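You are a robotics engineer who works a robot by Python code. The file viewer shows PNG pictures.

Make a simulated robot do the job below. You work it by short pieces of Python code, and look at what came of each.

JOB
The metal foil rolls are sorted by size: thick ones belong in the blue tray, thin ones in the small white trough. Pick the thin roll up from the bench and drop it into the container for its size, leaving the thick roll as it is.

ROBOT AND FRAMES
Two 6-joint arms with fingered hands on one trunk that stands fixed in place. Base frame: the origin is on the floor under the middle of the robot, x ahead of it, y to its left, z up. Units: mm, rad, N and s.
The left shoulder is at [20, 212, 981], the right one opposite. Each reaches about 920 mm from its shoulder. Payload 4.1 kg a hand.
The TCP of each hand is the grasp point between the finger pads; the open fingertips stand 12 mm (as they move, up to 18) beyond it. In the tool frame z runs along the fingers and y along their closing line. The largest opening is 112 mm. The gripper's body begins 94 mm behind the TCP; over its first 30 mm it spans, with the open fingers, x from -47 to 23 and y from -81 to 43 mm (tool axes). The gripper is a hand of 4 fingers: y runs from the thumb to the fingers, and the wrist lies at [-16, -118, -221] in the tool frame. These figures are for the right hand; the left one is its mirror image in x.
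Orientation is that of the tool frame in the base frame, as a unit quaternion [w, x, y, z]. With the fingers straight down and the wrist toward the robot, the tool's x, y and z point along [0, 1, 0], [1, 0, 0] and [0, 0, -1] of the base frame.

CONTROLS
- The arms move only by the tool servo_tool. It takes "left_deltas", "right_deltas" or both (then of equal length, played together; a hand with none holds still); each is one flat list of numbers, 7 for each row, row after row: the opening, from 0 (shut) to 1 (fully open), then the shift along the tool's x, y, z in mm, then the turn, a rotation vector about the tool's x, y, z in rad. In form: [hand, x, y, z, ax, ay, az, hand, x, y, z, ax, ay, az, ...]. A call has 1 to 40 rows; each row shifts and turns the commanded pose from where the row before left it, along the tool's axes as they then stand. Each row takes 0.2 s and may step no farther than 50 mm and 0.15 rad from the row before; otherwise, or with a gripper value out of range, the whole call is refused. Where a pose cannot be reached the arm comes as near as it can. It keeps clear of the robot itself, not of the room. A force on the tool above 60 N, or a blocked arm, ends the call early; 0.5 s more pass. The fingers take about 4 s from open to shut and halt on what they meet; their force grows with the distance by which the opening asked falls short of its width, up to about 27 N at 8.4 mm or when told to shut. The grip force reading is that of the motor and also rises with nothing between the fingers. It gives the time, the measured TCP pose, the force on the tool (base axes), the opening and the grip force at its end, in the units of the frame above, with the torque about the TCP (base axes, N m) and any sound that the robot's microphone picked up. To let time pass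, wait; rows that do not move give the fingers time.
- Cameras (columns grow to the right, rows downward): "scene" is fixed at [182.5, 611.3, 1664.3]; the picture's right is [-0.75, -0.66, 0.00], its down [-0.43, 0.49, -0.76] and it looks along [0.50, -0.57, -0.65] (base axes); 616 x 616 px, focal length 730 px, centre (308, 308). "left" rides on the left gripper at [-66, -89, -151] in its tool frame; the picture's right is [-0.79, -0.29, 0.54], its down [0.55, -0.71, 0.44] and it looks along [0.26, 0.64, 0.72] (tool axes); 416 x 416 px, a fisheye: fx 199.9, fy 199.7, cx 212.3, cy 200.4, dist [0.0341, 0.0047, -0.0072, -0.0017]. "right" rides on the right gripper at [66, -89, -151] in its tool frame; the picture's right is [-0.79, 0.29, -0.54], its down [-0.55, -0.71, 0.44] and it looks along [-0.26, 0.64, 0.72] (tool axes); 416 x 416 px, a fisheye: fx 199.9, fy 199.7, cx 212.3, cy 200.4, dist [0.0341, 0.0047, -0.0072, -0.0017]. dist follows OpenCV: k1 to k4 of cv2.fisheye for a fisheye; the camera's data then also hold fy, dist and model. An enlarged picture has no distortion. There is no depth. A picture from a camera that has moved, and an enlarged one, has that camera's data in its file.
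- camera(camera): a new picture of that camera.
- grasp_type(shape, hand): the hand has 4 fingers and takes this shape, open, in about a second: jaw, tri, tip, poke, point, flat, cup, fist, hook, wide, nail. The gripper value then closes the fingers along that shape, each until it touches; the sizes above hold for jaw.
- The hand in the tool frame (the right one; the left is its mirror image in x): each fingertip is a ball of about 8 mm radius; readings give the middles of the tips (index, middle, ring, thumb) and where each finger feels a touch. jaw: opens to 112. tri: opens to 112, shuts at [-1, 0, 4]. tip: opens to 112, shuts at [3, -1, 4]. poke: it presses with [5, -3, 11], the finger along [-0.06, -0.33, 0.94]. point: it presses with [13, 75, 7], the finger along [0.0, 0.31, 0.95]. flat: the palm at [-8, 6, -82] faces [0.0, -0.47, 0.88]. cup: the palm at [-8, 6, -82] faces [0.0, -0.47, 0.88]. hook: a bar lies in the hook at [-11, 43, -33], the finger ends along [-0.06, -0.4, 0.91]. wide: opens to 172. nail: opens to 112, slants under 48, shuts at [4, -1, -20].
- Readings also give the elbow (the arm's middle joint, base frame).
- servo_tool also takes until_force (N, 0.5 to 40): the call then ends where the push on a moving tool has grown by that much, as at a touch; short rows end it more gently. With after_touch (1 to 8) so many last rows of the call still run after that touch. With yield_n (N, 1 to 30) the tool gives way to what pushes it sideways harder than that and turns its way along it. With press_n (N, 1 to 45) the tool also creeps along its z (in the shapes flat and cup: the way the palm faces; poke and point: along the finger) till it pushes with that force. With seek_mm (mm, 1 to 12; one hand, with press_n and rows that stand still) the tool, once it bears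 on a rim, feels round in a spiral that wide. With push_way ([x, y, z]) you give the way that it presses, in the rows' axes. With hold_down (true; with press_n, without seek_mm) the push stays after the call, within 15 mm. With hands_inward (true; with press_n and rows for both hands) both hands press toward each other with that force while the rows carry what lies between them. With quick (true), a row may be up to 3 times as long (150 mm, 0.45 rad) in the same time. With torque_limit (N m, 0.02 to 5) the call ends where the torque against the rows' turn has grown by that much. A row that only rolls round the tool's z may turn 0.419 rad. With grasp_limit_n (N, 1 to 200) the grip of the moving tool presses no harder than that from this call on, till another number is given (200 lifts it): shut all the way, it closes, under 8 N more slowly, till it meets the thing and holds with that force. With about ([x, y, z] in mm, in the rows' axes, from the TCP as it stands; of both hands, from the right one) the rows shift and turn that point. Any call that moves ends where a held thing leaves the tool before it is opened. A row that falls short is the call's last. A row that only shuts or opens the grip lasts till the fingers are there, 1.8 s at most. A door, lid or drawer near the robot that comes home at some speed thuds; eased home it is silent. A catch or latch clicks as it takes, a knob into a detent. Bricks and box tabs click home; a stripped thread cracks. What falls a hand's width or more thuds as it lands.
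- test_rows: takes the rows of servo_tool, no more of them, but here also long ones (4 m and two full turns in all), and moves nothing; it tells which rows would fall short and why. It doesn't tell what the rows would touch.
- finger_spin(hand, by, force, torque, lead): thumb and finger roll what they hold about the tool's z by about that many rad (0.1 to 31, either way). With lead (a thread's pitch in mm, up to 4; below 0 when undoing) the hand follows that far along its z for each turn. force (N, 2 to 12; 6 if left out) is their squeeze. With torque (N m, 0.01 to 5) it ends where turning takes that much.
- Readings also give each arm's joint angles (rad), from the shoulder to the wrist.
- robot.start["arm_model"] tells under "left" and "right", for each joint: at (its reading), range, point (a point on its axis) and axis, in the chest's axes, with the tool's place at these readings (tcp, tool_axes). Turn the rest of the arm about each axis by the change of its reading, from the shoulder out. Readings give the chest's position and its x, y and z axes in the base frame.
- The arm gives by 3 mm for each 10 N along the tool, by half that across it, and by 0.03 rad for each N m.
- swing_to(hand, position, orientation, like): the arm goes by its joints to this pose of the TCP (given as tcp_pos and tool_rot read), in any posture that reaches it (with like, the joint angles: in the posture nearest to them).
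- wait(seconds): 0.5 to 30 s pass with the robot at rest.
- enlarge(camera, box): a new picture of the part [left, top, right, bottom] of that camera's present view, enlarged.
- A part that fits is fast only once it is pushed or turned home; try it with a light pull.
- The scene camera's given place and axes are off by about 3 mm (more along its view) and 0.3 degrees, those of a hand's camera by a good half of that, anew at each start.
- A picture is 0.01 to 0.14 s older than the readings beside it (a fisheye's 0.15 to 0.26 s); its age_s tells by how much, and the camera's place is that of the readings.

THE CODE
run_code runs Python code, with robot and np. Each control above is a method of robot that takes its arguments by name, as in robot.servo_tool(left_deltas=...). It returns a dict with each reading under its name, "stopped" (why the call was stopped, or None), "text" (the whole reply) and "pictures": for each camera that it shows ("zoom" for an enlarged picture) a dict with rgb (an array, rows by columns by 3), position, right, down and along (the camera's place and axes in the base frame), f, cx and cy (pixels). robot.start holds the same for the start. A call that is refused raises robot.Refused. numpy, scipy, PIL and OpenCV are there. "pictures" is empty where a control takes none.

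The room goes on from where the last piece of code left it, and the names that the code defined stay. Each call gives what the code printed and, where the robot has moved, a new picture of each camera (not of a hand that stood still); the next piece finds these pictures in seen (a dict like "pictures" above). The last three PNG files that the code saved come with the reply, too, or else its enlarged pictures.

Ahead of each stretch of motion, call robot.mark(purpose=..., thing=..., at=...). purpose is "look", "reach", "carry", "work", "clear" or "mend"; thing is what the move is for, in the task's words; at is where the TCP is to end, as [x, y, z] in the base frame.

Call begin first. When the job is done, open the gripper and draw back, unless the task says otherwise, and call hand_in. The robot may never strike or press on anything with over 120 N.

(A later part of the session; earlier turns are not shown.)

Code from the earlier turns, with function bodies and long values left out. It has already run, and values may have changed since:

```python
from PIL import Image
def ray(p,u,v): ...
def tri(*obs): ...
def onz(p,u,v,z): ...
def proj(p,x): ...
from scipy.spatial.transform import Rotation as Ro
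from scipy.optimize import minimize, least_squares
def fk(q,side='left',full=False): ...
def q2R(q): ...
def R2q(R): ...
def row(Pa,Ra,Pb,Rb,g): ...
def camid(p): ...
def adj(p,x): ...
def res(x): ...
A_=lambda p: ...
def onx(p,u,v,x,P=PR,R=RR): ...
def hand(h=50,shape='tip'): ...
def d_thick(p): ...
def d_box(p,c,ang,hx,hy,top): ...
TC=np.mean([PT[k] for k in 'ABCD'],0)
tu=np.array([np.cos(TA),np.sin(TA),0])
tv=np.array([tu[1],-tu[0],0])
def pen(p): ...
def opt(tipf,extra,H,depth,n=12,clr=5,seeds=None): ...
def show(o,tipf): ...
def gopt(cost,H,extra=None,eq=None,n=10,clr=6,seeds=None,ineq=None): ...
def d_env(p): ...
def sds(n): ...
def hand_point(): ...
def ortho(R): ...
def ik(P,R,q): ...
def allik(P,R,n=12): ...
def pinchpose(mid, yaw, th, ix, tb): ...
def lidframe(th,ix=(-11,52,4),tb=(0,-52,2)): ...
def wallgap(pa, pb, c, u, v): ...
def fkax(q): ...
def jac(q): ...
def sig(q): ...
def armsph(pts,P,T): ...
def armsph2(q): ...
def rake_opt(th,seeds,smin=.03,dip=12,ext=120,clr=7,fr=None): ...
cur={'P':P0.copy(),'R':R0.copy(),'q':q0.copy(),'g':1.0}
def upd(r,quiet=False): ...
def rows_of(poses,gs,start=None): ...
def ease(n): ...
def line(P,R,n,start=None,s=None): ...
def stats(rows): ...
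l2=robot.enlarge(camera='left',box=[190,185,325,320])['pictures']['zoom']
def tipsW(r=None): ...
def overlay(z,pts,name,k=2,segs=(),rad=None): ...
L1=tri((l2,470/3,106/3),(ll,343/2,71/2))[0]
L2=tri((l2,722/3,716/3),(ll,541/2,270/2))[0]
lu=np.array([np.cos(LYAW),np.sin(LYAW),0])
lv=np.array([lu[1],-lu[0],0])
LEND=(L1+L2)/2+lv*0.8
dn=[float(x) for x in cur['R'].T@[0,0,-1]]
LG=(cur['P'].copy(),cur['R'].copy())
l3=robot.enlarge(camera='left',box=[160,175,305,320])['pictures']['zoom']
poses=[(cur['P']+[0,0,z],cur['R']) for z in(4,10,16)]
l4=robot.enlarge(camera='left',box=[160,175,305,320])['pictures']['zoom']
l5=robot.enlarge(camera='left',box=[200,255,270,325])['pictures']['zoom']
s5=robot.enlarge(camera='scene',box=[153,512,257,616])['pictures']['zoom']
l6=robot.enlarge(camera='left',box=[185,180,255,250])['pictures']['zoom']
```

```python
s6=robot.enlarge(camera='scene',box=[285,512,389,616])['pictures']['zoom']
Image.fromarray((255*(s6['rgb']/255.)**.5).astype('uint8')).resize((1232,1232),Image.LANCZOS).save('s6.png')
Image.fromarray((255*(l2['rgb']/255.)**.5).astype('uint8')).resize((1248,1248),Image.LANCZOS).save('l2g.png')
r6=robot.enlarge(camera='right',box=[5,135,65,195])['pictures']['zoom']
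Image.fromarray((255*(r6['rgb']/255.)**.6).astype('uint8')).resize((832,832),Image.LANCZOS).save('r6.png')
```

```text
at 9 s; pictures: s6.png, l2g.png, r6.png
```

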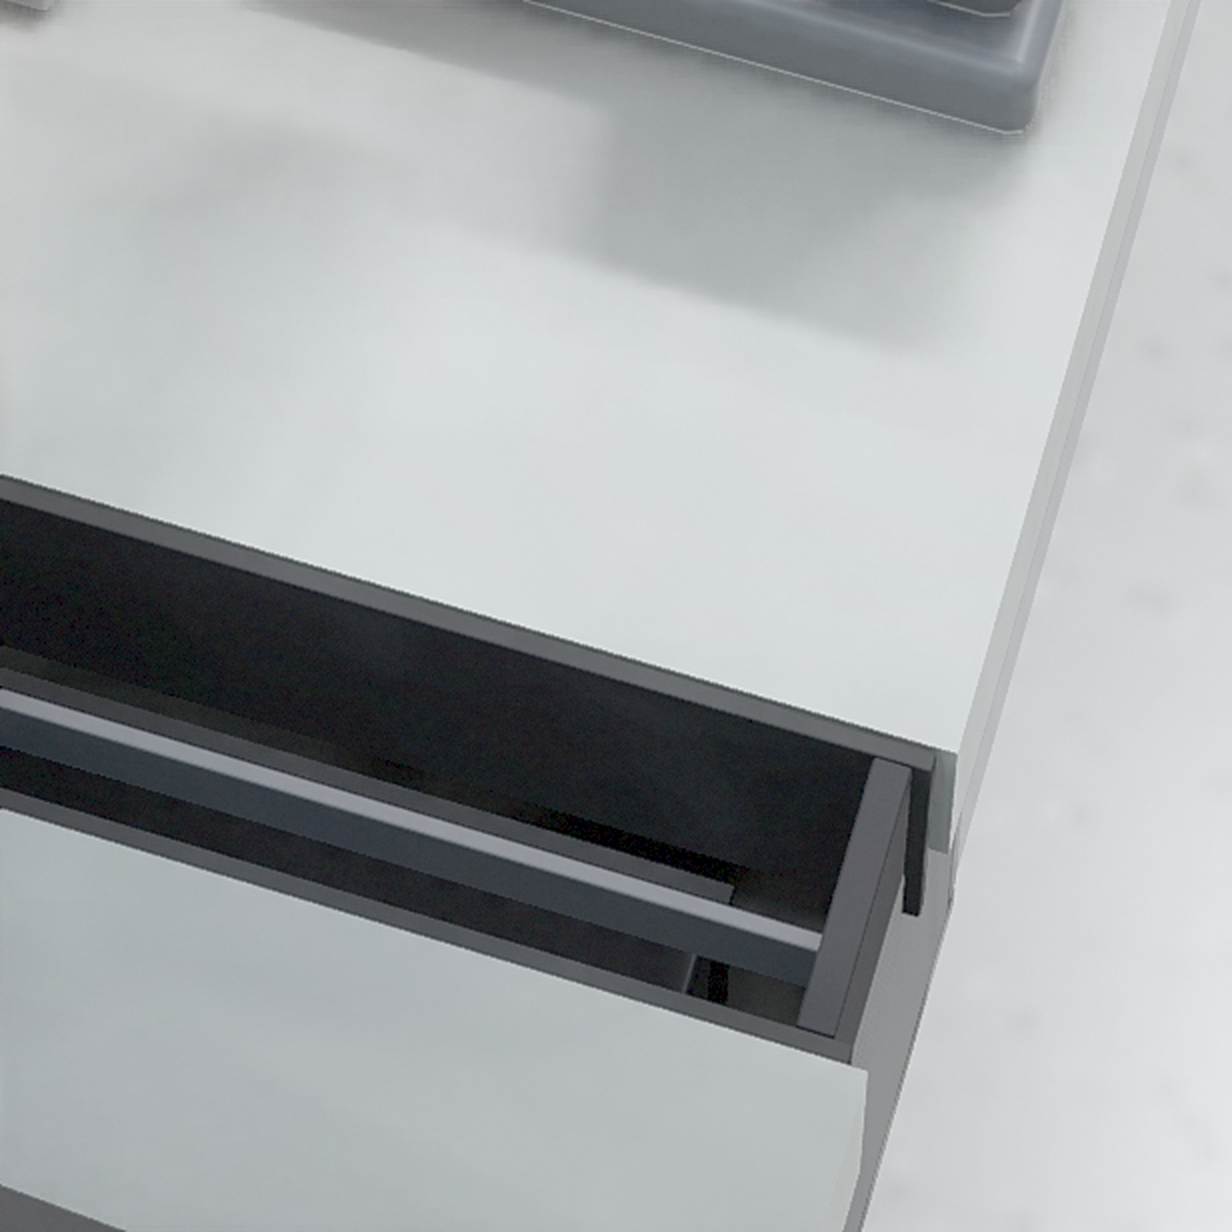

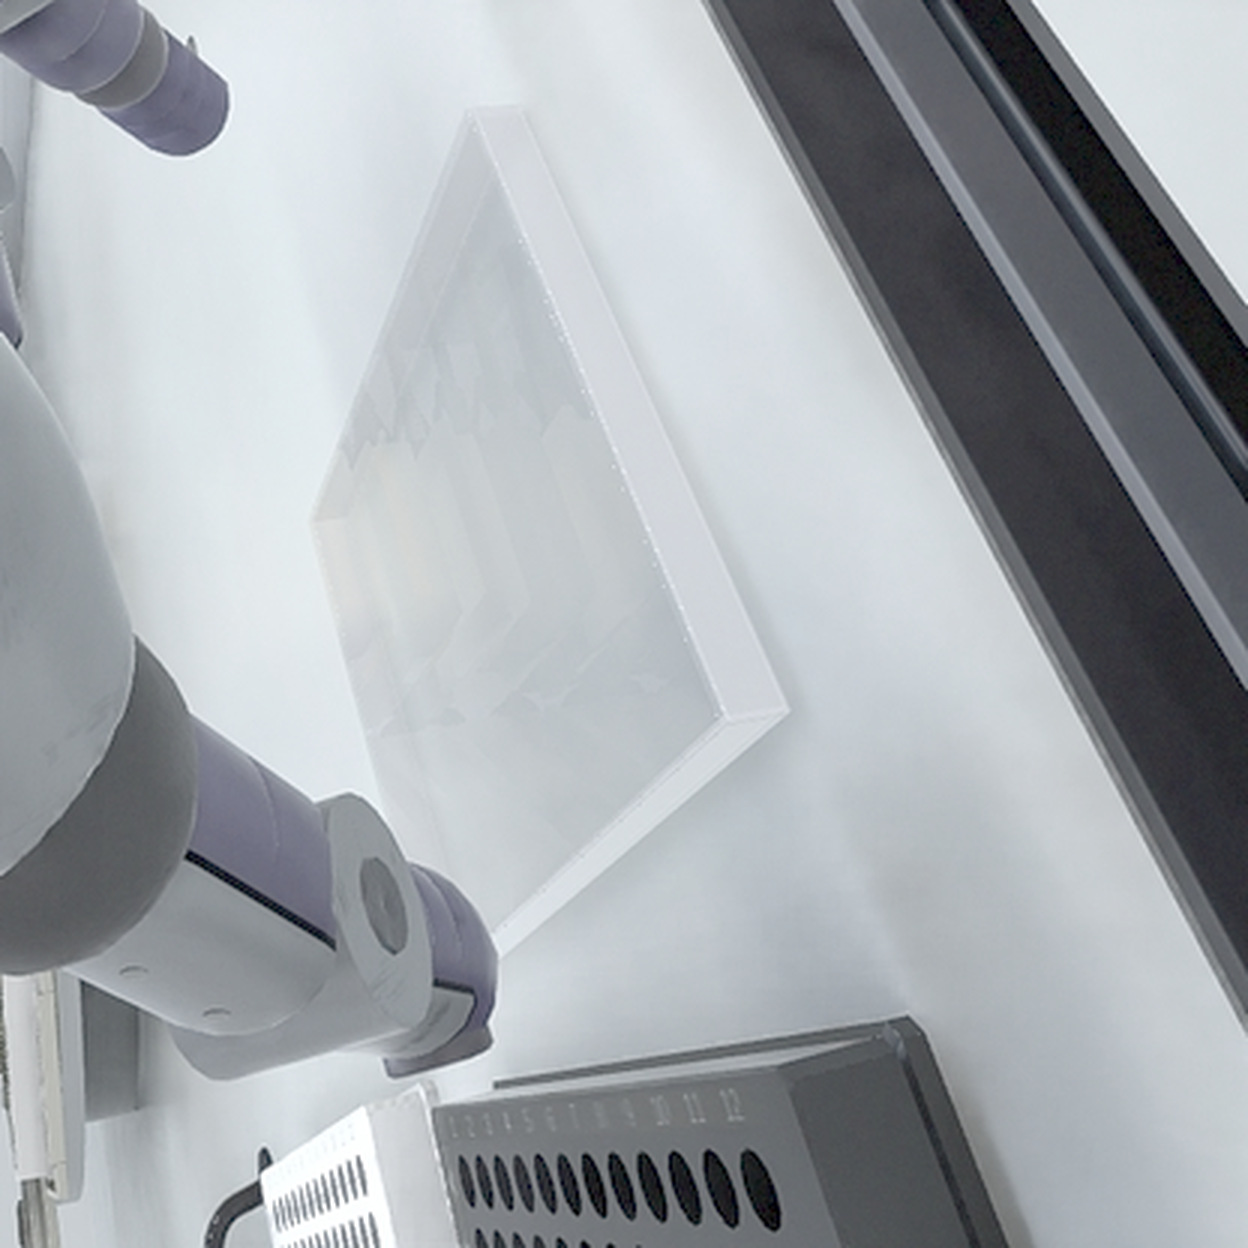

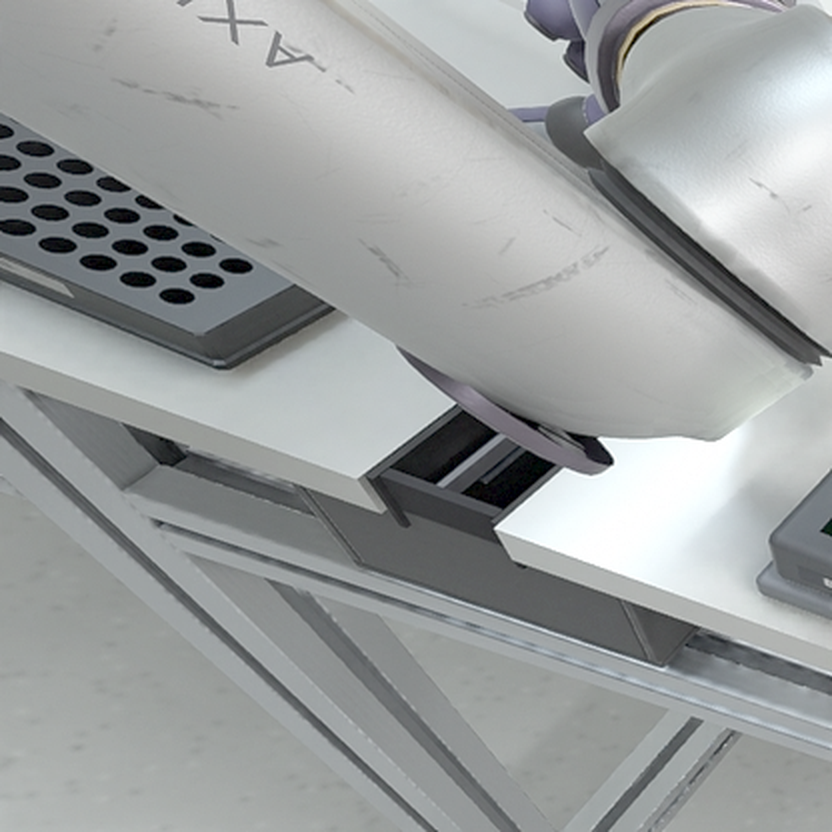

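```python
ZB=848.
def plane(p,a,b):
    o,d1=ray(p,*a);_,d2=ray(p,*b);n=np.cross(d1,d2);n/=np.linalg.norm(n);return n,n@o
def line3(pl1,pl2,at):
    A=np.array([pl1[0],pl2[0],lv]);x=np.linalg.solve(A,[pl1[1],pl2[1],lv@at]);return x.round(1),round(float((x-LEND)@lu),1)
h=lambda *a:tuple(np.array(a)/2);t3=lambda *a:tuple(np.array(a)/3)
for nm,sa,sb,la,lb in(('left outer',(0,810),(850,1065),(701,0),(1247,1036)),('left inner',(0,792),(850,1045),(712,0),(1247,1000)),('band top',(0,696),(820,941),(841,0),(1247,660)),('right inner',(0,498),(930,768),(1018,0),(1247,335)),('right outer',(0,475),(933,747),(1032,0),(1247,305))):
    print(nm,[line3(plane(A_(s6),h(*sa),h(*sb)),plane(l2,t3(*la),t3(*lb)),LEND+lv*s) for s in(-50,50)])
def fitlid(obs,x0):
    def corners(x):
        R=Ro.from_rotvec(x[3:]).as_matrix()@x0[1];c=x0[0]+x[:3]
        return lambda k:c+R@np.array(k)
    def f(x):
        C=corners(x);return np.concatenate([proj(p,C(k))-np.array(uv) for p,k,uv in obs])
    r=least_squares(f,np.zeros(6),x_scale='jac');print('res',abs(r.fun).max().round(1))
    return x0[0]+r.x[:3],Ro.from_rotvec(r.x[3:]).as_matrix()@x0[1]
K1,K2,K3,K4=(0,-42.8,0),(0,42.8,0),(127.7,-42.8,0),(127.7,42.8,0)
dnk=lambda k:(k[0],k[1],-7.6)
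RL0=np.stack([lu,-lv,[0,0,1]],1);CL0=(L1+L2)/2
c,R=fitlid([(l4,K1,h(311,165)),(l4,dnk(K1),h(346,160)),(l4,K2,h(467,609)),(l4,dnk(K2),h(512,596)),(l4,K3,h(262,416)),(l4,K4,h(346,735))],(CL0,RL0))
print([(c+R@k).round(1) for k in(K1,K2,K3,K4)])
c_,R_=fitlid([(l3,K1,h(304,145)),(l3,dnk(K1),h(338,143)),(l3,dnk(K2),h(458,570)),(l3,K3,h(252,400))],(CL0,RL0))
print([(c_+R_@k).round(1) for k in(K1,K2,K3,K4)])
q,e=ik(LG[0]-lu*55-[0,0,4],LG[1],cur['q']);print(q,e,armsph2(q).round())
```

```text
left outer [(array([536.2, 312. , 849.7]), -38.6), (array([628.1, 351.8, 850. ]), -43.5)]
left inner [(array([537. , 310.4, 849.7]), -40.4), (array([628.8, 350.4, 850. ]), -45.0)]
band top [(array([542.4, 299.4, 845.3]), -52.6), (array([634.2, 339.4, 846.4]), -57.3)]
right inner [(array([550.9, 282.2, 848.6]), -71.8), (array([643. , 321.6, 848.1]), -77.1)]
right outer [(array([551.9, 280.3, 849.3]), -73.9), (array([643.8, 320. , 849.7]), -78.9)]
res 0.5
[array([593.3, 379.7, 873.5]), array([515.8, 344.1, 866.7]), array([540.3, 495.8, 871.3]), array([462.7, 460.2, 864.5])]
res 0.3
[array([599.6, 384.4, 859.2]), array([521.7, 349. , 859. ]), array([546.9, 500.7, 859.1]), array([468.9, 465.3, 858.9])]
[-0.16222935  0.92651865  0.          1.74742073 -1.61076288  1.39778677
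  1.5418854 ] 3.9611098366773364e-13 [[ 546.  125. 1002.   50.]
 [ 335.  230. 1182.   60.]
 [ 407.  197. 1127.   42.]
 [ 428.  179. 1088.   42.]
 [ 449.  161. 1049.   42.]
 [ 470.  144. 1010.   42.]
 [ 492.  126.  971.   42.]]
at 9 s; pictures: none, as the robot has not moved
```

```python
Pset=cur['P']-lu*67+lv*4+[0,0,-10];Rset=Ro.from_rotvec(lu*0.05).as_matrix()@cur['R']
print((Rset@np.array([0,45,0]))[2],(cur['R']@np.array([0,45,0]))[2])
robot.mark(purpose='mend',thing='clear lid',at=[float(x) for x in Pset])
poses=line(Pset+[0,0,7],Rset,4)+[(Pset+[0,0,3],Rset),(Pset,Rset)]
upd(robot.servo_tool(left_deltas=rows_of(poses,0)))
if not cur['r']['stopped']:
    upd(robot.servo_tool(left_deltas=rows_of([(cur['P'],cur['R']),(cur['P']-lv*4,cur['R']),(cur['P']-lv*7,cur['R'])],0.89)))
print(tipsW())
l4=robot.enlarge(camera='left',box=[160,175,305,320])['pictures']['zoom']
Image.fromarray(l4['rgb']).resize((832,832),Image.LANCZOS).save('l4.png')
s5=robot.enlarge(camera='scene',box=[150,486,280,616])['pictures']['zoom']
Image.fromarray((255*(s5['rgb']/255.)**.7).astype('uint8')).resize((1232,1232),Image.LANCZOS).save('s5.png')
```

```text
2.1037851706813586 4.3450281399615465
time_s: 11.1
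left_tcp_pos: [593.4, 317.5, 869.0]
left_tool_rot: [-0.355, 0.449, 0.786, 0.233]
left_force: [0.4, 0.6, -0.9]
left_wrist_torque: [0.04, -0.01, -0.01]
left_opening: 69.4
left_grasp_force: 13.7
left_shape: tip
left_fingertips: [[-11.2, 38.9, 5.2], [10.9, -20.0, -55.5], [28.6, -24.8, -63.1], [4.3, -45.7, 3.1]]
left_touch: [[-9.4, 34.0, 5.2], -, -, [2.1, -50.2, 11.9]]
left_joint angles: [-0.188, 0.937, 0.0, 1.658, -1.539, 1.398, 1.426]
left_elbow: [336.0, 221.7, 1180.2]
left joints allow a turn about the tool's z of: [1.745, -1.047]
time_s: 13.1
left_tcp_pos: [587.6, 314.7, 870.2]
left_tool_rot: [-0.355, 0.449, 0.786, 0.234]
left_force: [-1.1, -0.5, -0.2]
left_wrist_torque: [0.05, 0.0, 0.0]
left_opening: 100.1
left_grasp_force: 0.1
left_shape: tip
left_fingertips: [[-10.6, 57.0, 4.5], [10.2, -15.5, -34.8], [27.1, -21.9, -45.3], [0.7, -58.6, 2.7]]
left_joint angles: [-0.199, 0.927, 0.0, 1.688, -1.536, 1.401, 1.443]
left_elbow: [331.6, 219.9, 1185.4]
left joints allow a turn about the tool's z of: [1.745, -1.047]
[[639.38349814 339.85014947 861.98116175]
 [582.67502185 288.75874074 899.49378191]
 [574.91980168 287.55021446 918.86427556]
 [535.33112526 288.37100036 866.13939519]]
at 13 s; pictures: scene, left, l4.png, s5.png
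```

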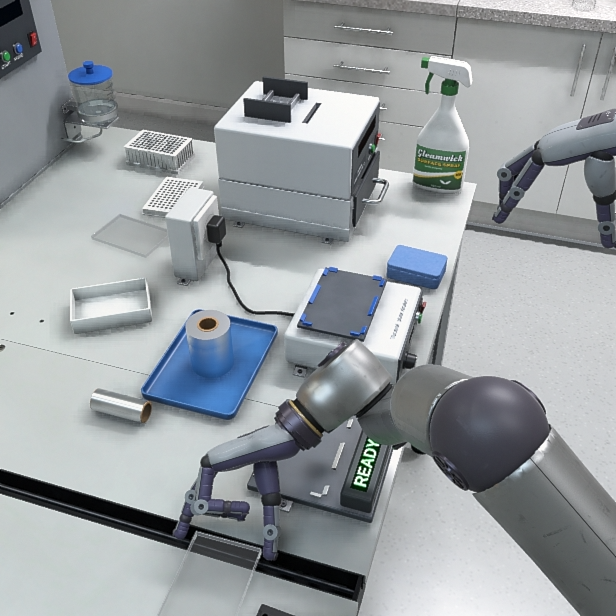

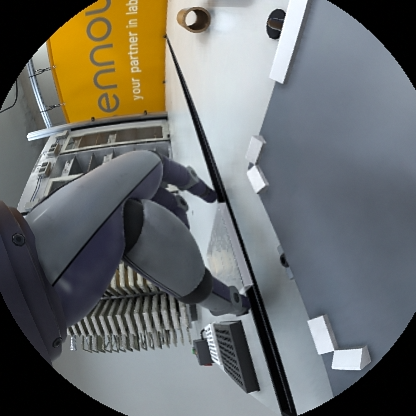

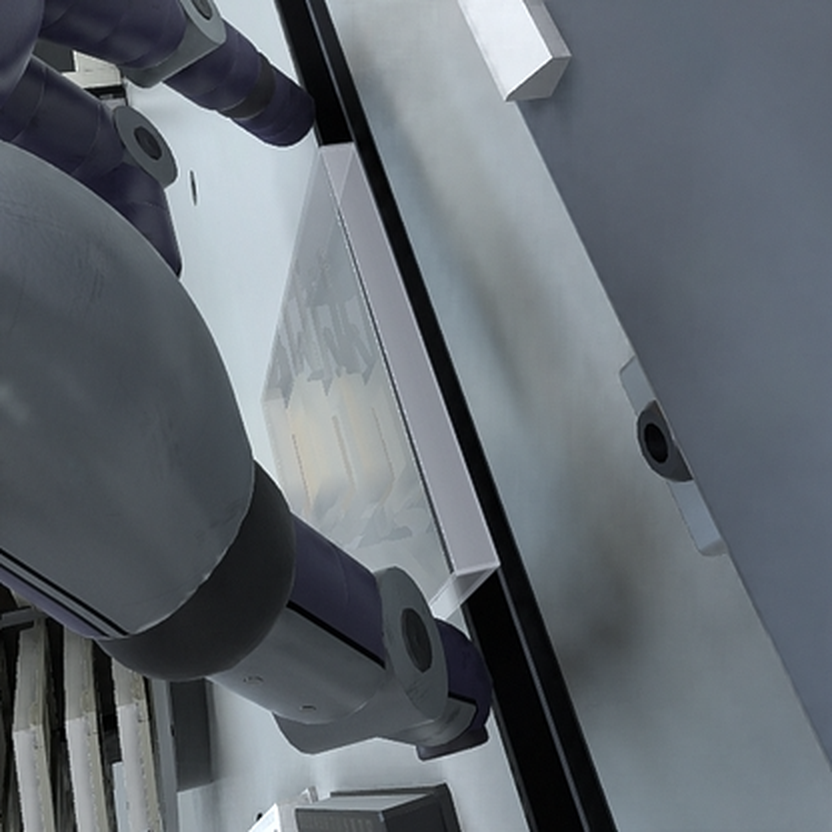

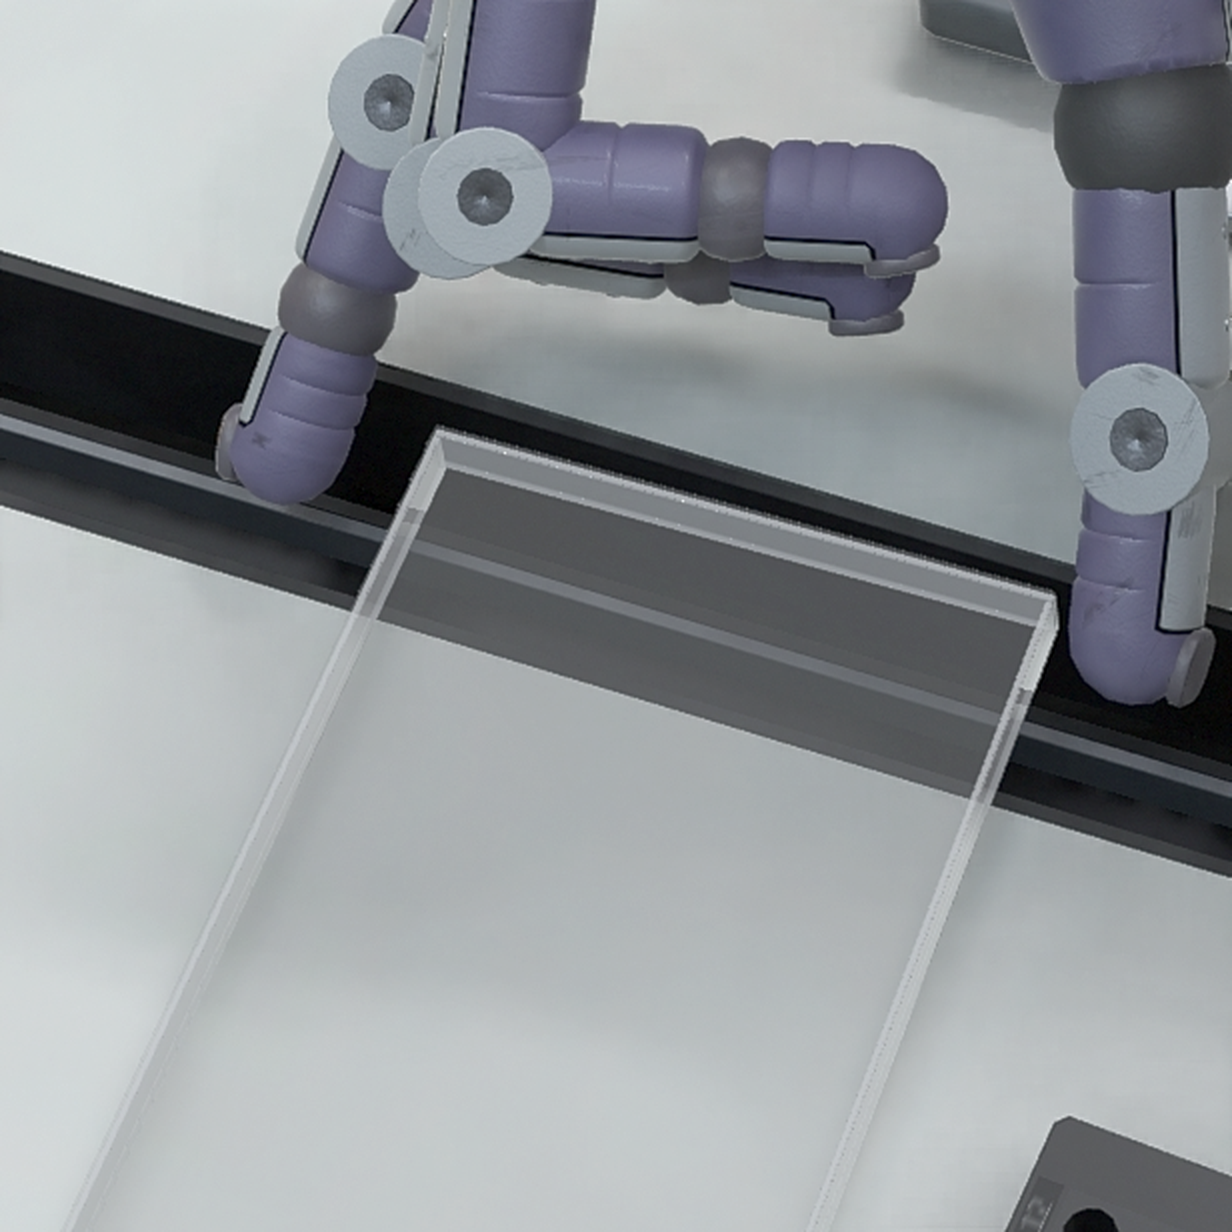

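```python
c,R=fitlid([(l4,K1,h(320,147)),(l4,dnk(K1),h(354,143)),(l4,K2,h(455,573)),(l4,dnk(K2),h(500,565)),(l4,K3,h(261,402))],(CL0-lu*67,RL0))
print([(c+R@k).round(1) for k in(K1,K2,K3,K4)],np.degrees(np.arctan2(R[1,0],R[0,0])))
a_,b_=[onz(A_(s5),u/2,v/2,858.5) for u,v in((437,426),(1058,595))];print(a_,b_,np.degrees(np.arctan2(*(a_-b_)[1::-1])))
mid=(a_+b_)/2-np.array([1.0,1.7,0])   # same offset as between the two cameras before
print(mid,c,(mid-LEND)@lu,(mid-LEND)@lv)
yaw=np.radians(115.6)
mid=(mid+c)/2+lu*7.5+lv*1.5;mid[2]=ZB+3.8
Pg2,Rg2=pinchpose(mid,yaw,np.radians(40),[-11.2,48.5,5.5],[1.0,-53,3]);print(Pg2,cur['P'],(mid-LEND)@lu)
poses=line(Pg2+[0,0,5],Rg2,2,s=[.5,1])+[(Pg2+[0,0,z],Rg2) for z in(3,1.5,0)]
upd(robot.servo_tool(left_deltas=rows_of(poses,0.85),until_force=3));print(tipsW())
```

```text
res 0.5
[array([625.7, 320.3, 859.9]), array([548. , 284.3, 860. ]), array([571.9, 436.2, 860.8]), array([494.3, 400.2, 861. ])] 114.87424115649424
[627.3 324.9 858.5] [548.4 289.1 858.5] 24.40564449320462
[586.85 305.3  858.5 ] [586.82089158 302.30980082 859.9588659 ] -66.94752774857245 -7.551372331172819
[586.19374298 311.95374123 858.64174989] [587.6 314.7 870.2] -60.78259259906634
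time_s: 14.3
left_tcp_pos: [586.4, 313.1, 858.3]
left_tool_rot: [-0.341, 0.44, 0.791, 0.255]
left_force: [-0.8, 0.4, 2.4]
left_wrist_torque: [0.03, -0.06, 0.0]
left_opening: 93.0
left_grasp_force: 0.0
left_shape: tip
left_fingertips: [[-11.0, 53.7, 4.4], [10.2, -15.5, -34.8], [26.9, -21.5, -45.7], [0.5, -56.3, 2.7]]
left_touch: [[-16.3, 59.1, 11.3], -, -, [-3.6, -57.3, 2.4]]
left_joint angles: [-0.192, 0.942, 0.0, 1.733, -1.592, 1.419, 1.545]
left_elbow: [335.9, 218.4, 1180.3]
left joints allow a turn about the tool's z of: [1.92, -1.047]
[[635.89221327 336.3930099  852.64256991]
 [579.99865519 286.46859114 886.67465148]
 [571.85789212 284.62185117 905.75389486]
 [536.4078285  288.06333142 851.14611883]]
at 14 s; pictures: scene, left
```

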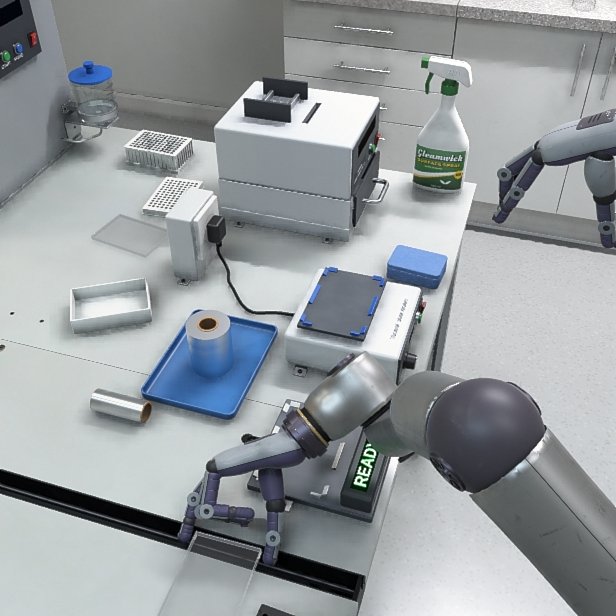

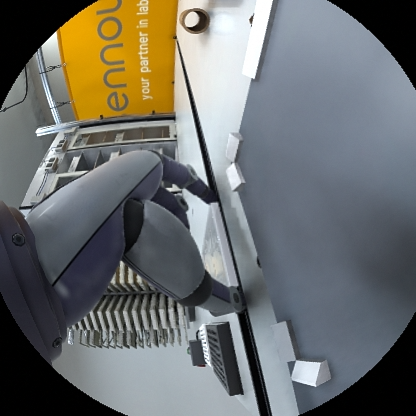

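```python
upd(robot.servo_tool(left_deltas=[0,0,0,0,0,0,0]*2,grasp_limit_n=12));print(tipsW())
LG=(cur['P'].copy(),cur['R'].copy())
robot.mark(purpose='carry',thing='clear lid, to the white trough',at=[932,150,945])
if cur['r']['left_opening']>78:
    poses=[(cur['P']+[0,0,z],cur['R']) for z in(5,14,26)]
    upd(robot.servo_tool(left_deltas=rows_of(poses,0)));print(tipsW())
l4=robot.enlarge(camera='left',box=[160,175,305,320])['pictures']['zoom']
Image.fromarray(l4['rgb']).resize((832,832),Image.LANCZOS).save('l4.png')
s5=robot.enlarge(camera='scene',box=[150,486,280,616])['pictures']['zoom']
Image.fromarray((255*(s5['rgb']/255.)**.7).astype('uint8')).resize((1232,1232),Image.LANCZOS).save('s5.png')
```

```text
time_s: 15.8
left_tcp_pos: [587.5, 310.7, 860.5]
left_tool_rot: [-0.338, 0.44, 0.791, 0.257]
left_force: [1.1, -1.0, 3.0]
left_mean force: [0.7, -0.37, 2.9]
left_wrist_torque: [0.04, -0.09, 0.01]
left_opening: 82.2
left_grasp_force: 11.8
left_shape: tip
left_fingertips: [[-9.7, 48.0, 5.2], [10.6, -19.6, -44.9], [26.5, -23.7, -54.6], [1.7, -48.8, 3.3]]
left_touch: [[-10.8, 45.8, 4.2], -, -, [0.4, -44.2, 3.9]]
left_joint angles: [-0.194, 0.942, 0.0, 1.733, -1.592, 1.421, 1.548]
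left_elbow: [337.2, 216.6, 1183.1]
left joints allow a turn about the tool's z of: [1.92, -1.047]
[[631.38887566 332.3565709  855.0328682 ]
 [580.2335621  275.1981268  895.13157345]
 [573.55369307 274.70518261 912.98784282]
 [543.36353126 290.46514895 854.35647246]]
time_s: 16.8
left_tcp_pos: [587.0, 313.1, 883.7]
left_tool_rot: [-0.34, 0.441, 0.791, 0.255]
left_force: [0.6, 0.2, -0.3]
left_wrist_torque: [-0.02, 0.0, 0.02]
left_opening: 81.8
left_grasp_force: 12.2
left_shape: tip
left_fingertips: [[-10.4, 47.0, 5.7], [10.4, -20.4, -53.9], [28.5, -24.0, -63.3], [0.9, -48.8, 2.8]]
left_touch: [[-10.1, 41.5, 1.9], -, -, [-0.1, -43.1, 3.2]]
left_joint angles: [-0.209, 0.899, 0.0, 1.731, -1.569, 1.424, 1.497]
left_elbow: [324.9, 218.9, 1193.3]
left joints allow a turn about the tool's z of: [1.92, -0.873]
[[630.08058058 334.28318204 876.99281166]
 [582.14473929 270.85003452 923.96036339]
 [575.0670917  271.99296124 943.39051067]
 [543.30768175 292.04699651 877.54838472]]
at 17 s; pictures: scene, left, l4.png, s5.png
```

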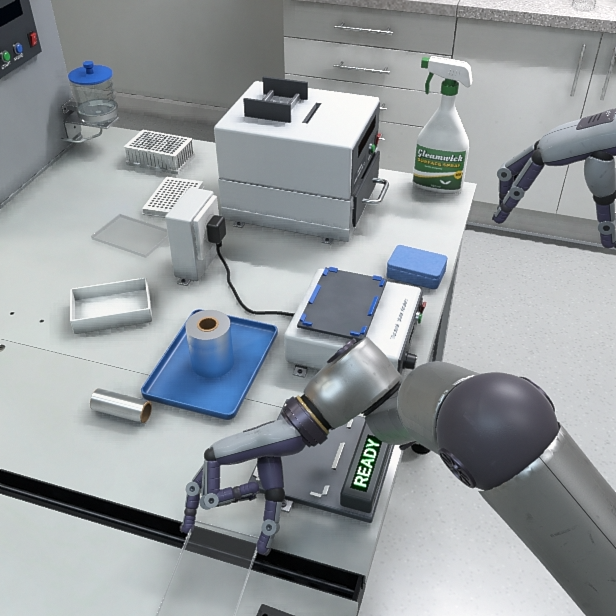

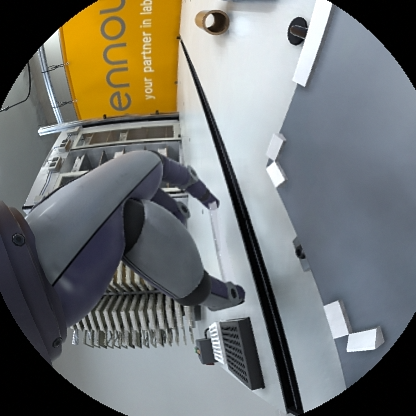

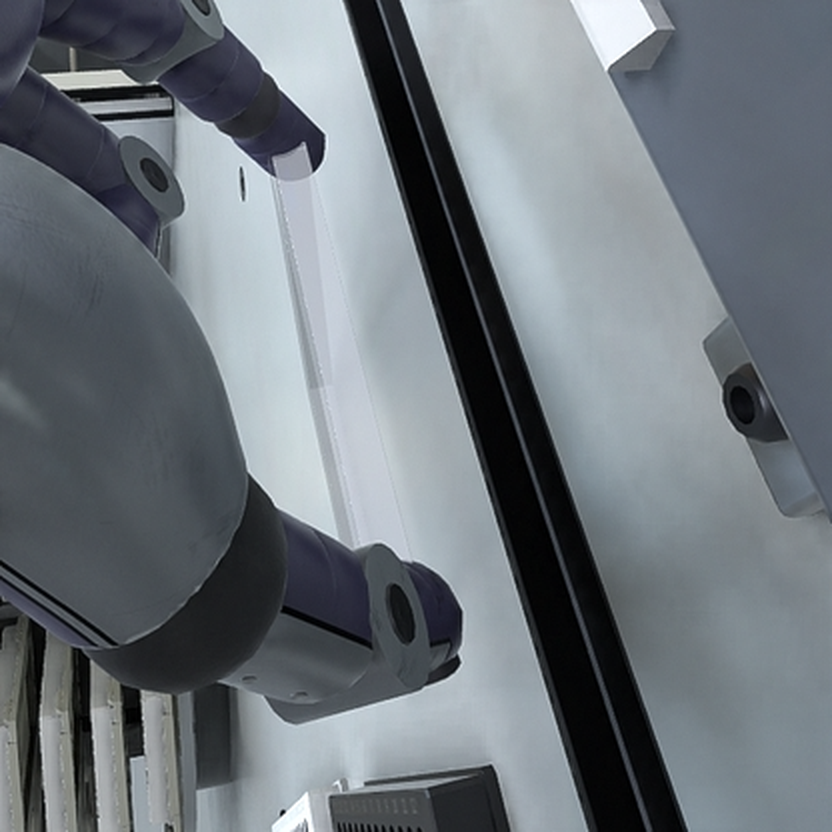

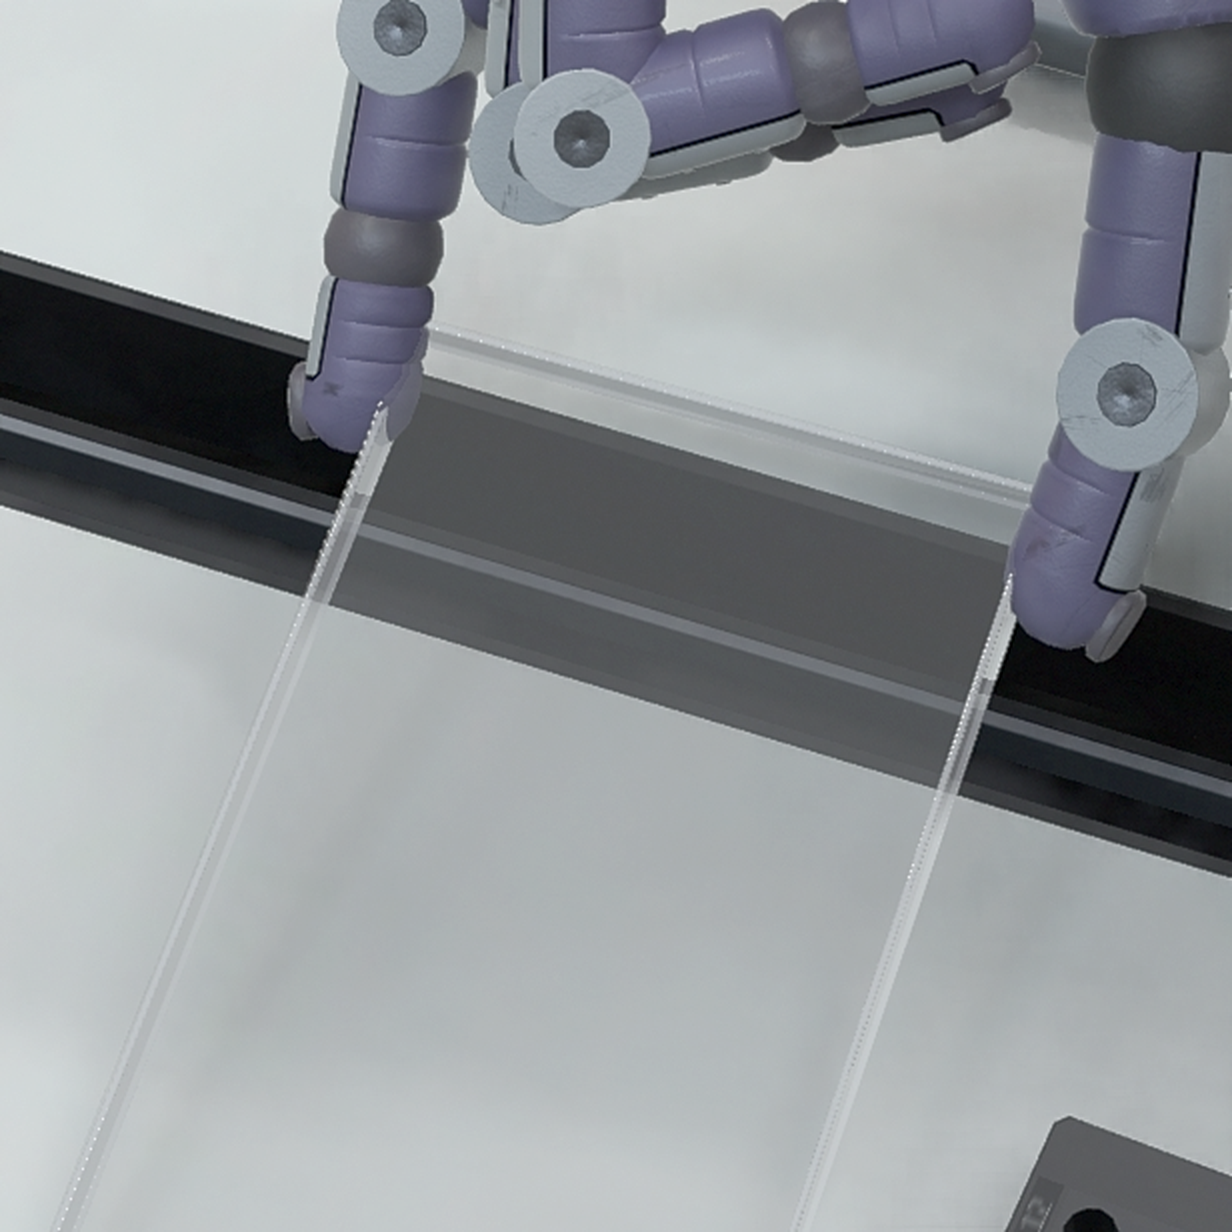

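```python
c,R=fitlid([(l4,K1,h(272,157)),(l4,dnk(K1),h(305,143)),(l4,K3,h(309,389))],(CL0-lu*67+[0,0,24],Ro.from_rotvec(-lv*.2).as_matrix()@RL0))
print([(c+R@k).round(1) for k in(K1,K2,K3,K4)],np.degrees(np.arcsin(R[2,0])))
l5=robot.enlarge(camera='left',box=[180,195,270,285])['pictures']['zoom']
a=l5['rgb'].astype(float);Image.fromarray(np.clip((a-120)*2.5,0,255).astype('uint8')).resize((1248,1248),Image.LANCZOS).save('l5.png')
r6=robot.enlarge(camera='right',box=[5,80,75,150])['pictures']['zoom']
Image.fromarray(r6['rgb']).resize((832,832),Image.LANCZOS).save('r6.png')
```

```text
res 0.0
[array([622.9, 321.5, 884.8]), array([548.6, 284.7, 863.5]), array([573.1, 436.5, 860.4]), array([498.7, 399.8, 839.1])] -11.022983987362897
at 17 s; pictures: l5.png, r6.png
```

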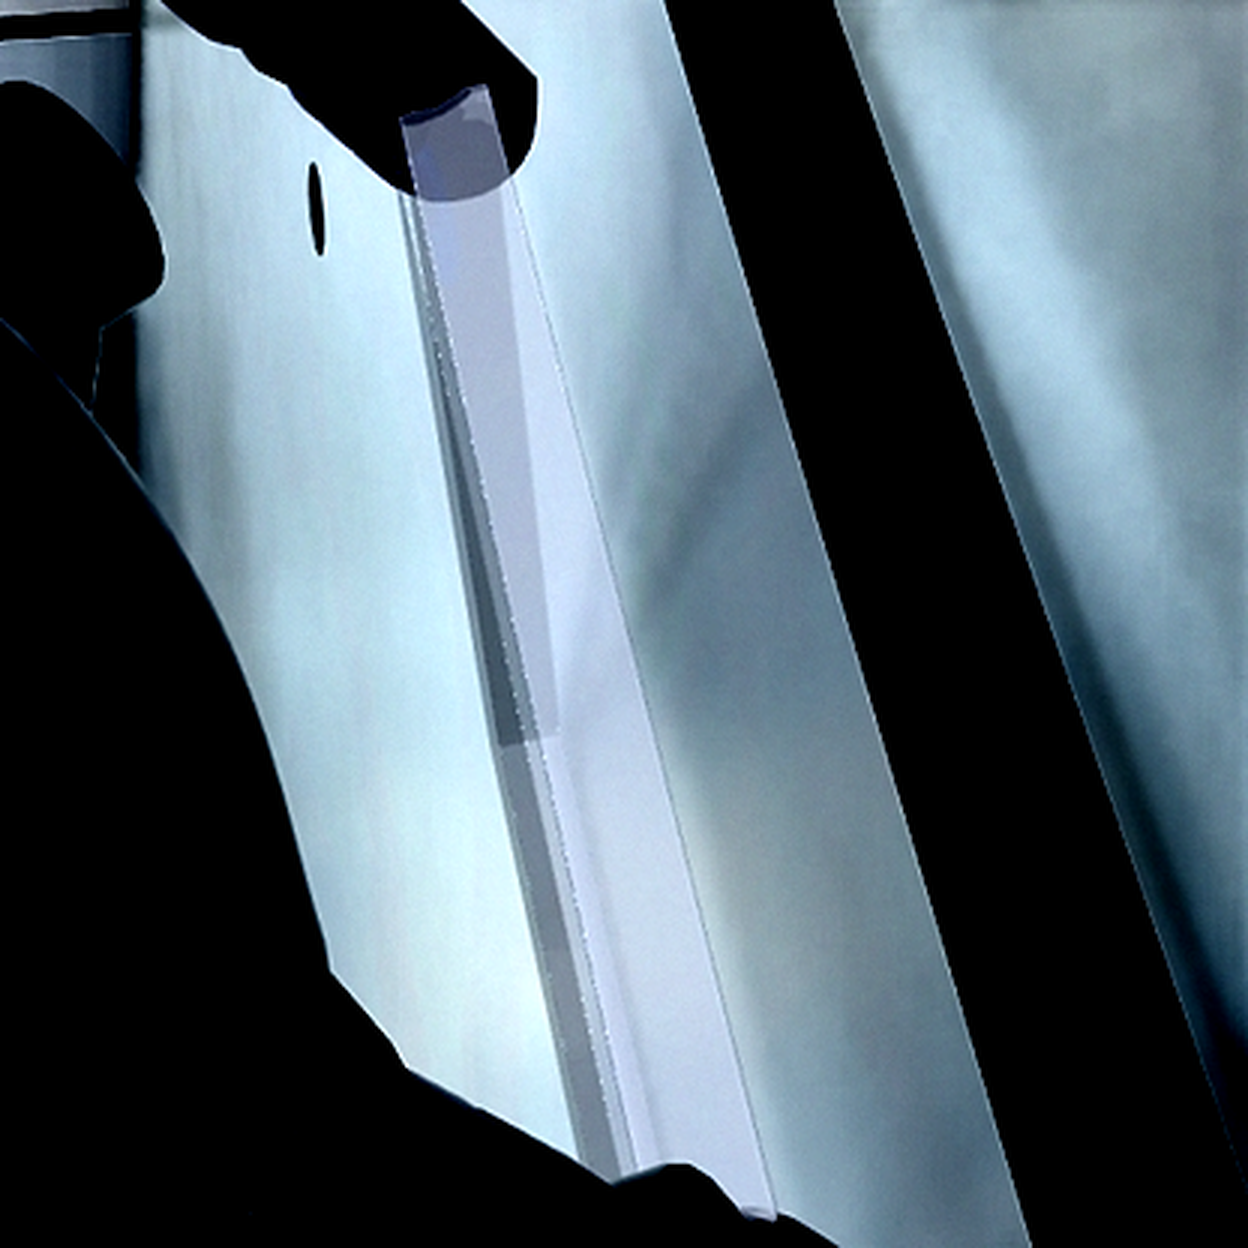

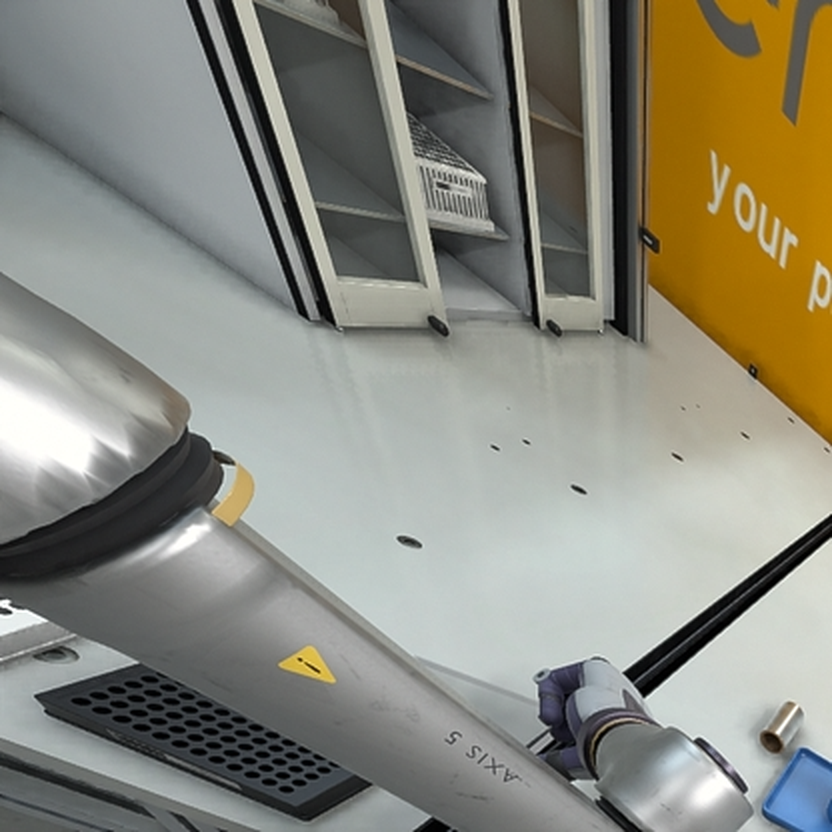

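```python
IX=np.array([-10.2,47,5.5]);TB=np.array([1.2,-48.8,3.0]);HM=(IX+TB)/2;HY=(IX-TB)/np.linalg.norm(IX-TB);EXT=119.
def hang(T):
    g=T.T@[0,0,-1.];a=g-HY*(g@HY);return a/np.linalg.norm(a)
def lidpts(P,T,a=None):
    a=hang(T) if a is None else a
    return np.array([P+T@(HM+a*s+HY*y) for s,y in((EXT,-42.8),(EXT-127.7,-42.8),(EXT-127.7,42.8),(EXT,42.8))])
def lidsph(L):
    return np.array([L[0]*(1-t)+L[1]*t for t in np.linspace(0,1,7)])
def rake2(seeds,smin=.04,dip=12,clr=9,yawr=(-30,-10)):
    def ineq(P,T,x):
        L=lidpts(P,T);s=armsph2(x);a=T@hang(T);yw=np.degrees(np.arctan2(a[1],a[0]))
        return [TC[2]-dip-L[0][2],(abs(sig(x))-smin)*1000,pen(L[0])[1]-14,pen(L[0])[0]-5,*(d_env(s[:,:3])-s[:,3]-15),*(d_thick(lidsph(L))-4-clr),yw-yawr[0],yawr[1]-yw,(-a[2]-.5)*100,pen(wallgap(L[0],L[1],TC,tu,tv)[1])[1]-14]
    o=gopt(lambda P,T,x:-wallgap(*lidpts(P,T)[:2],TC,tu,tv)[0],hand(50),ineq=ineq,seeds=seeds,n=len(seeds),clr=clr)
    for v,q in o:
        P,T=fk(q);L=lidpts(P,T);print(round(-v,1),q.round(2),'sig',sig(q).round(3),'P',P.round(),'tip',L[0].round(),'cross',wallgap(L[0],L[1],TC,tu,tv)[1].round(),'a',(T@hang(T)).round(2),'th',np.degrees(np.arcsin(hang(T)[0])).round())
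    return o
o=rake2([np.array([-.05,1.4,0,.5,a,b,-a]) for a in(-2,-1,-.3,.3,1,2) for b in(.3,-.3)])
```

```text
-5.0 [-0.1   1.47  0.    0.36 -0.3  -0.37 -0.06] sig 0.04 P [927. 146. 966.] tip [1005.  110.  867.] cross [994. 114. 874.] a [ 0.8  -0.33 -0.5 ] th -11.0
-5.0 [-0.1   1.47  0.    0.36 -0.3  -0.37 -0.06] sig 0.04 P [927. 146. 966.] tip [1005.  110.  867.] cross [994. 114. 874.] a [ 0.8  -0.33 -0.5 ] th -11.0
-5.0 [-0.1   1.47  0.    0.36 -0.3  -0.37 -0.06] sig 0.04 P [927. 146. 966.] tip [1005.  110.  867.] cross [994. 114. 874.] a [ 0.8  -0.33 -0.5 ] th -11.0
-5.0 [-0.1   1.47  0.    0.36 -0.3  -0.37 -0.06] sig 0.04 P [927. 146. 966.] tip [1005.  110.  867.] cross [994. 114. 874.] a [ 0.8  -0.33 -0.5 ] th -11.0
-5.0 [-0.1   1.47  0.    0.36 -0.3  -0.37 -0.05] sig 0.04 P [927. 146. 966.] tip [1005.  110.  867.] cross [994. 114. 874.] a [ 0.8  -0.33 -0.5 ] th -11.0
-5.2 [-0.1   1.57  0.    0.16 -0.37 -0.28  0.01] sig -0.04 P [927. 146. 966.] tip [1004.  110.  867.] cross [994. 114. 873.] a [ 0.8  -0.34 -0.5 ] th -13.0
at 17 s; pictures: none, as the robot has not moved
```

```python
def rake3(seeds,smin=.03,clr=7,yawr=(-30,-10),along=12,sgn=-1,slope=.45):
    def ineq(P,T,x):
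        L=lidpts(P,T);s=armsph2(x);a=T@hang(T);yw=np.degrees(np.arctan2(a[1],a[0]));wg=wallgap(L[0],L[1],TC,tu,tv)
        return [-wg[0],(sgn*sig(x)-smin)*1000,pen(L[0])[1]-12,pen(L[0])[0]-3,*(d_env(s[:,:3])-s[:,3]-15),*(d_thick(lidsph(L))-4-clr),yw-yawr[0],yawr[1]-yw,(-a[2]-slope)*100,pen(wg[1])[1]-along]
    o=gopt(lambda P,T,x:lidpts(P,T)[0][2],hand(50),ineq=ineq,seeds=seeds,n=len(seeds),clr=clr)
    last=None
    for v,q in o:
        if last is not None and abs(q-last).max()<.05: continue
        last=q;P,T=fk(q);L=lidpts(P,T);H=hand(50);sp=H[:,:3]@T.T+P;d=d_thick(sp)-H[:,3]
        print(q.round(2),'sig',sig(q).round(3),'P',P.round(),'tip',L[0].round(),'cross',wallgap(L[0],L[1],TC,tu,tv)[1].round(),'a',(T@hang(T)).round(2),'th',np.degrees(np.arcsin(hang(T)[0])).round(),'near',H[d<clr+1].round().tolist())
    return o
SD=[np.array([-.05,1.4,0,.5,a,b,-a]) for a in(-2,-1,-.3,.3,1,2) for b in(.3,-.3)]
for sg in(-1,1):
  for sm in(.015,.04):
    print(sg,sm);o=rake3(SD,sm,sgn=sg)
```

```text
-1 0.015
[-0.06  1.57  0.    0.24 -0.46 -0.31  0.07] sig -0.015 P [926. 153. 931.] tip [998. 116. 827.] cross [996. 117. 828.] a [ 0.76 -0.36 -0.55] th -14.0 near [[-9.0, -39.0, -89.0, 16.0], [-9.0, -43.0, -73.0, 15.0]]
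[-0.04  1.5   0.    0.3  -2.86  0.34  2.36] sig -0.015 P [927. 137. 971.] tip [995. 112. 861.] cross [992. 113. 863.] a [ 0.75 -0.25 -0.61] th -24.0 near [[-5.0, -50.0, -34.0, 11.0]]
[-0.03  1.47  0.    0.3  -2.86  0.25  2.49] sig -0.02 P [926. 128. 973.] tip [995. 112. 862.] cross [992. 113. 864.] a [ 0.77 -0.14 -0.62] th -11.0 near [[-5.0, -50.0, -34.0, 11.0], [-3.0, -52.0, -23.0, 11.0]]
-1 0.04
[-0.07  1.6   0.    0.17 -0.4  -0.29  0.  ] sig -0.04 P [926. 156. 933.] tip [1000.  119.  830.] cross [998. 120. 832.] a [ 0.77 -0.35 -0.53] th -15.0 near [[-9.0, -39.0, -89.0, 16.0], [-9.0, -43.0, -73.0, 15.0]]
[-0.04  1.46  0.    0.36 -2.86  0.33  2.42] sig -0.04 P [926. 133. 973.] tip [995. 112. 863.] cross [992. 113. 865.] a [ 0.77 -0.19 -0.61] th -18.0 near [[-5.0, -50.0, -34.0, 11.0]]
1 0.015
[-0.06  1.52  0.    0.35 -0.45 -0.37  0.06] sig 0.025 P [926. 152. 929.] tip [996. 114. 825.] cross [994. 115. 826.] a [ 0.75 -0.36 -0.55] th -13.0 near [[-9.0, -39.0, -89.0, 16.0], [-9.0, -43.0, -73.0, 15.0]]
1 0.04
[-0.06  1.5   0.    0.38 -0.43 -0.39  0.03] sig 0.04 P [925. 152. 929.] tip [996. 114. 825.] cross [994. 115. 827.] a [ 0.75 -0.37 -0.54] th -14.0 near [[-9.0, -39.0, -89.0, 16.0], [-9.0, -43.0, -73.0, 15.0]]
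at 17 s; pictures: none, as the robot has not moved
```

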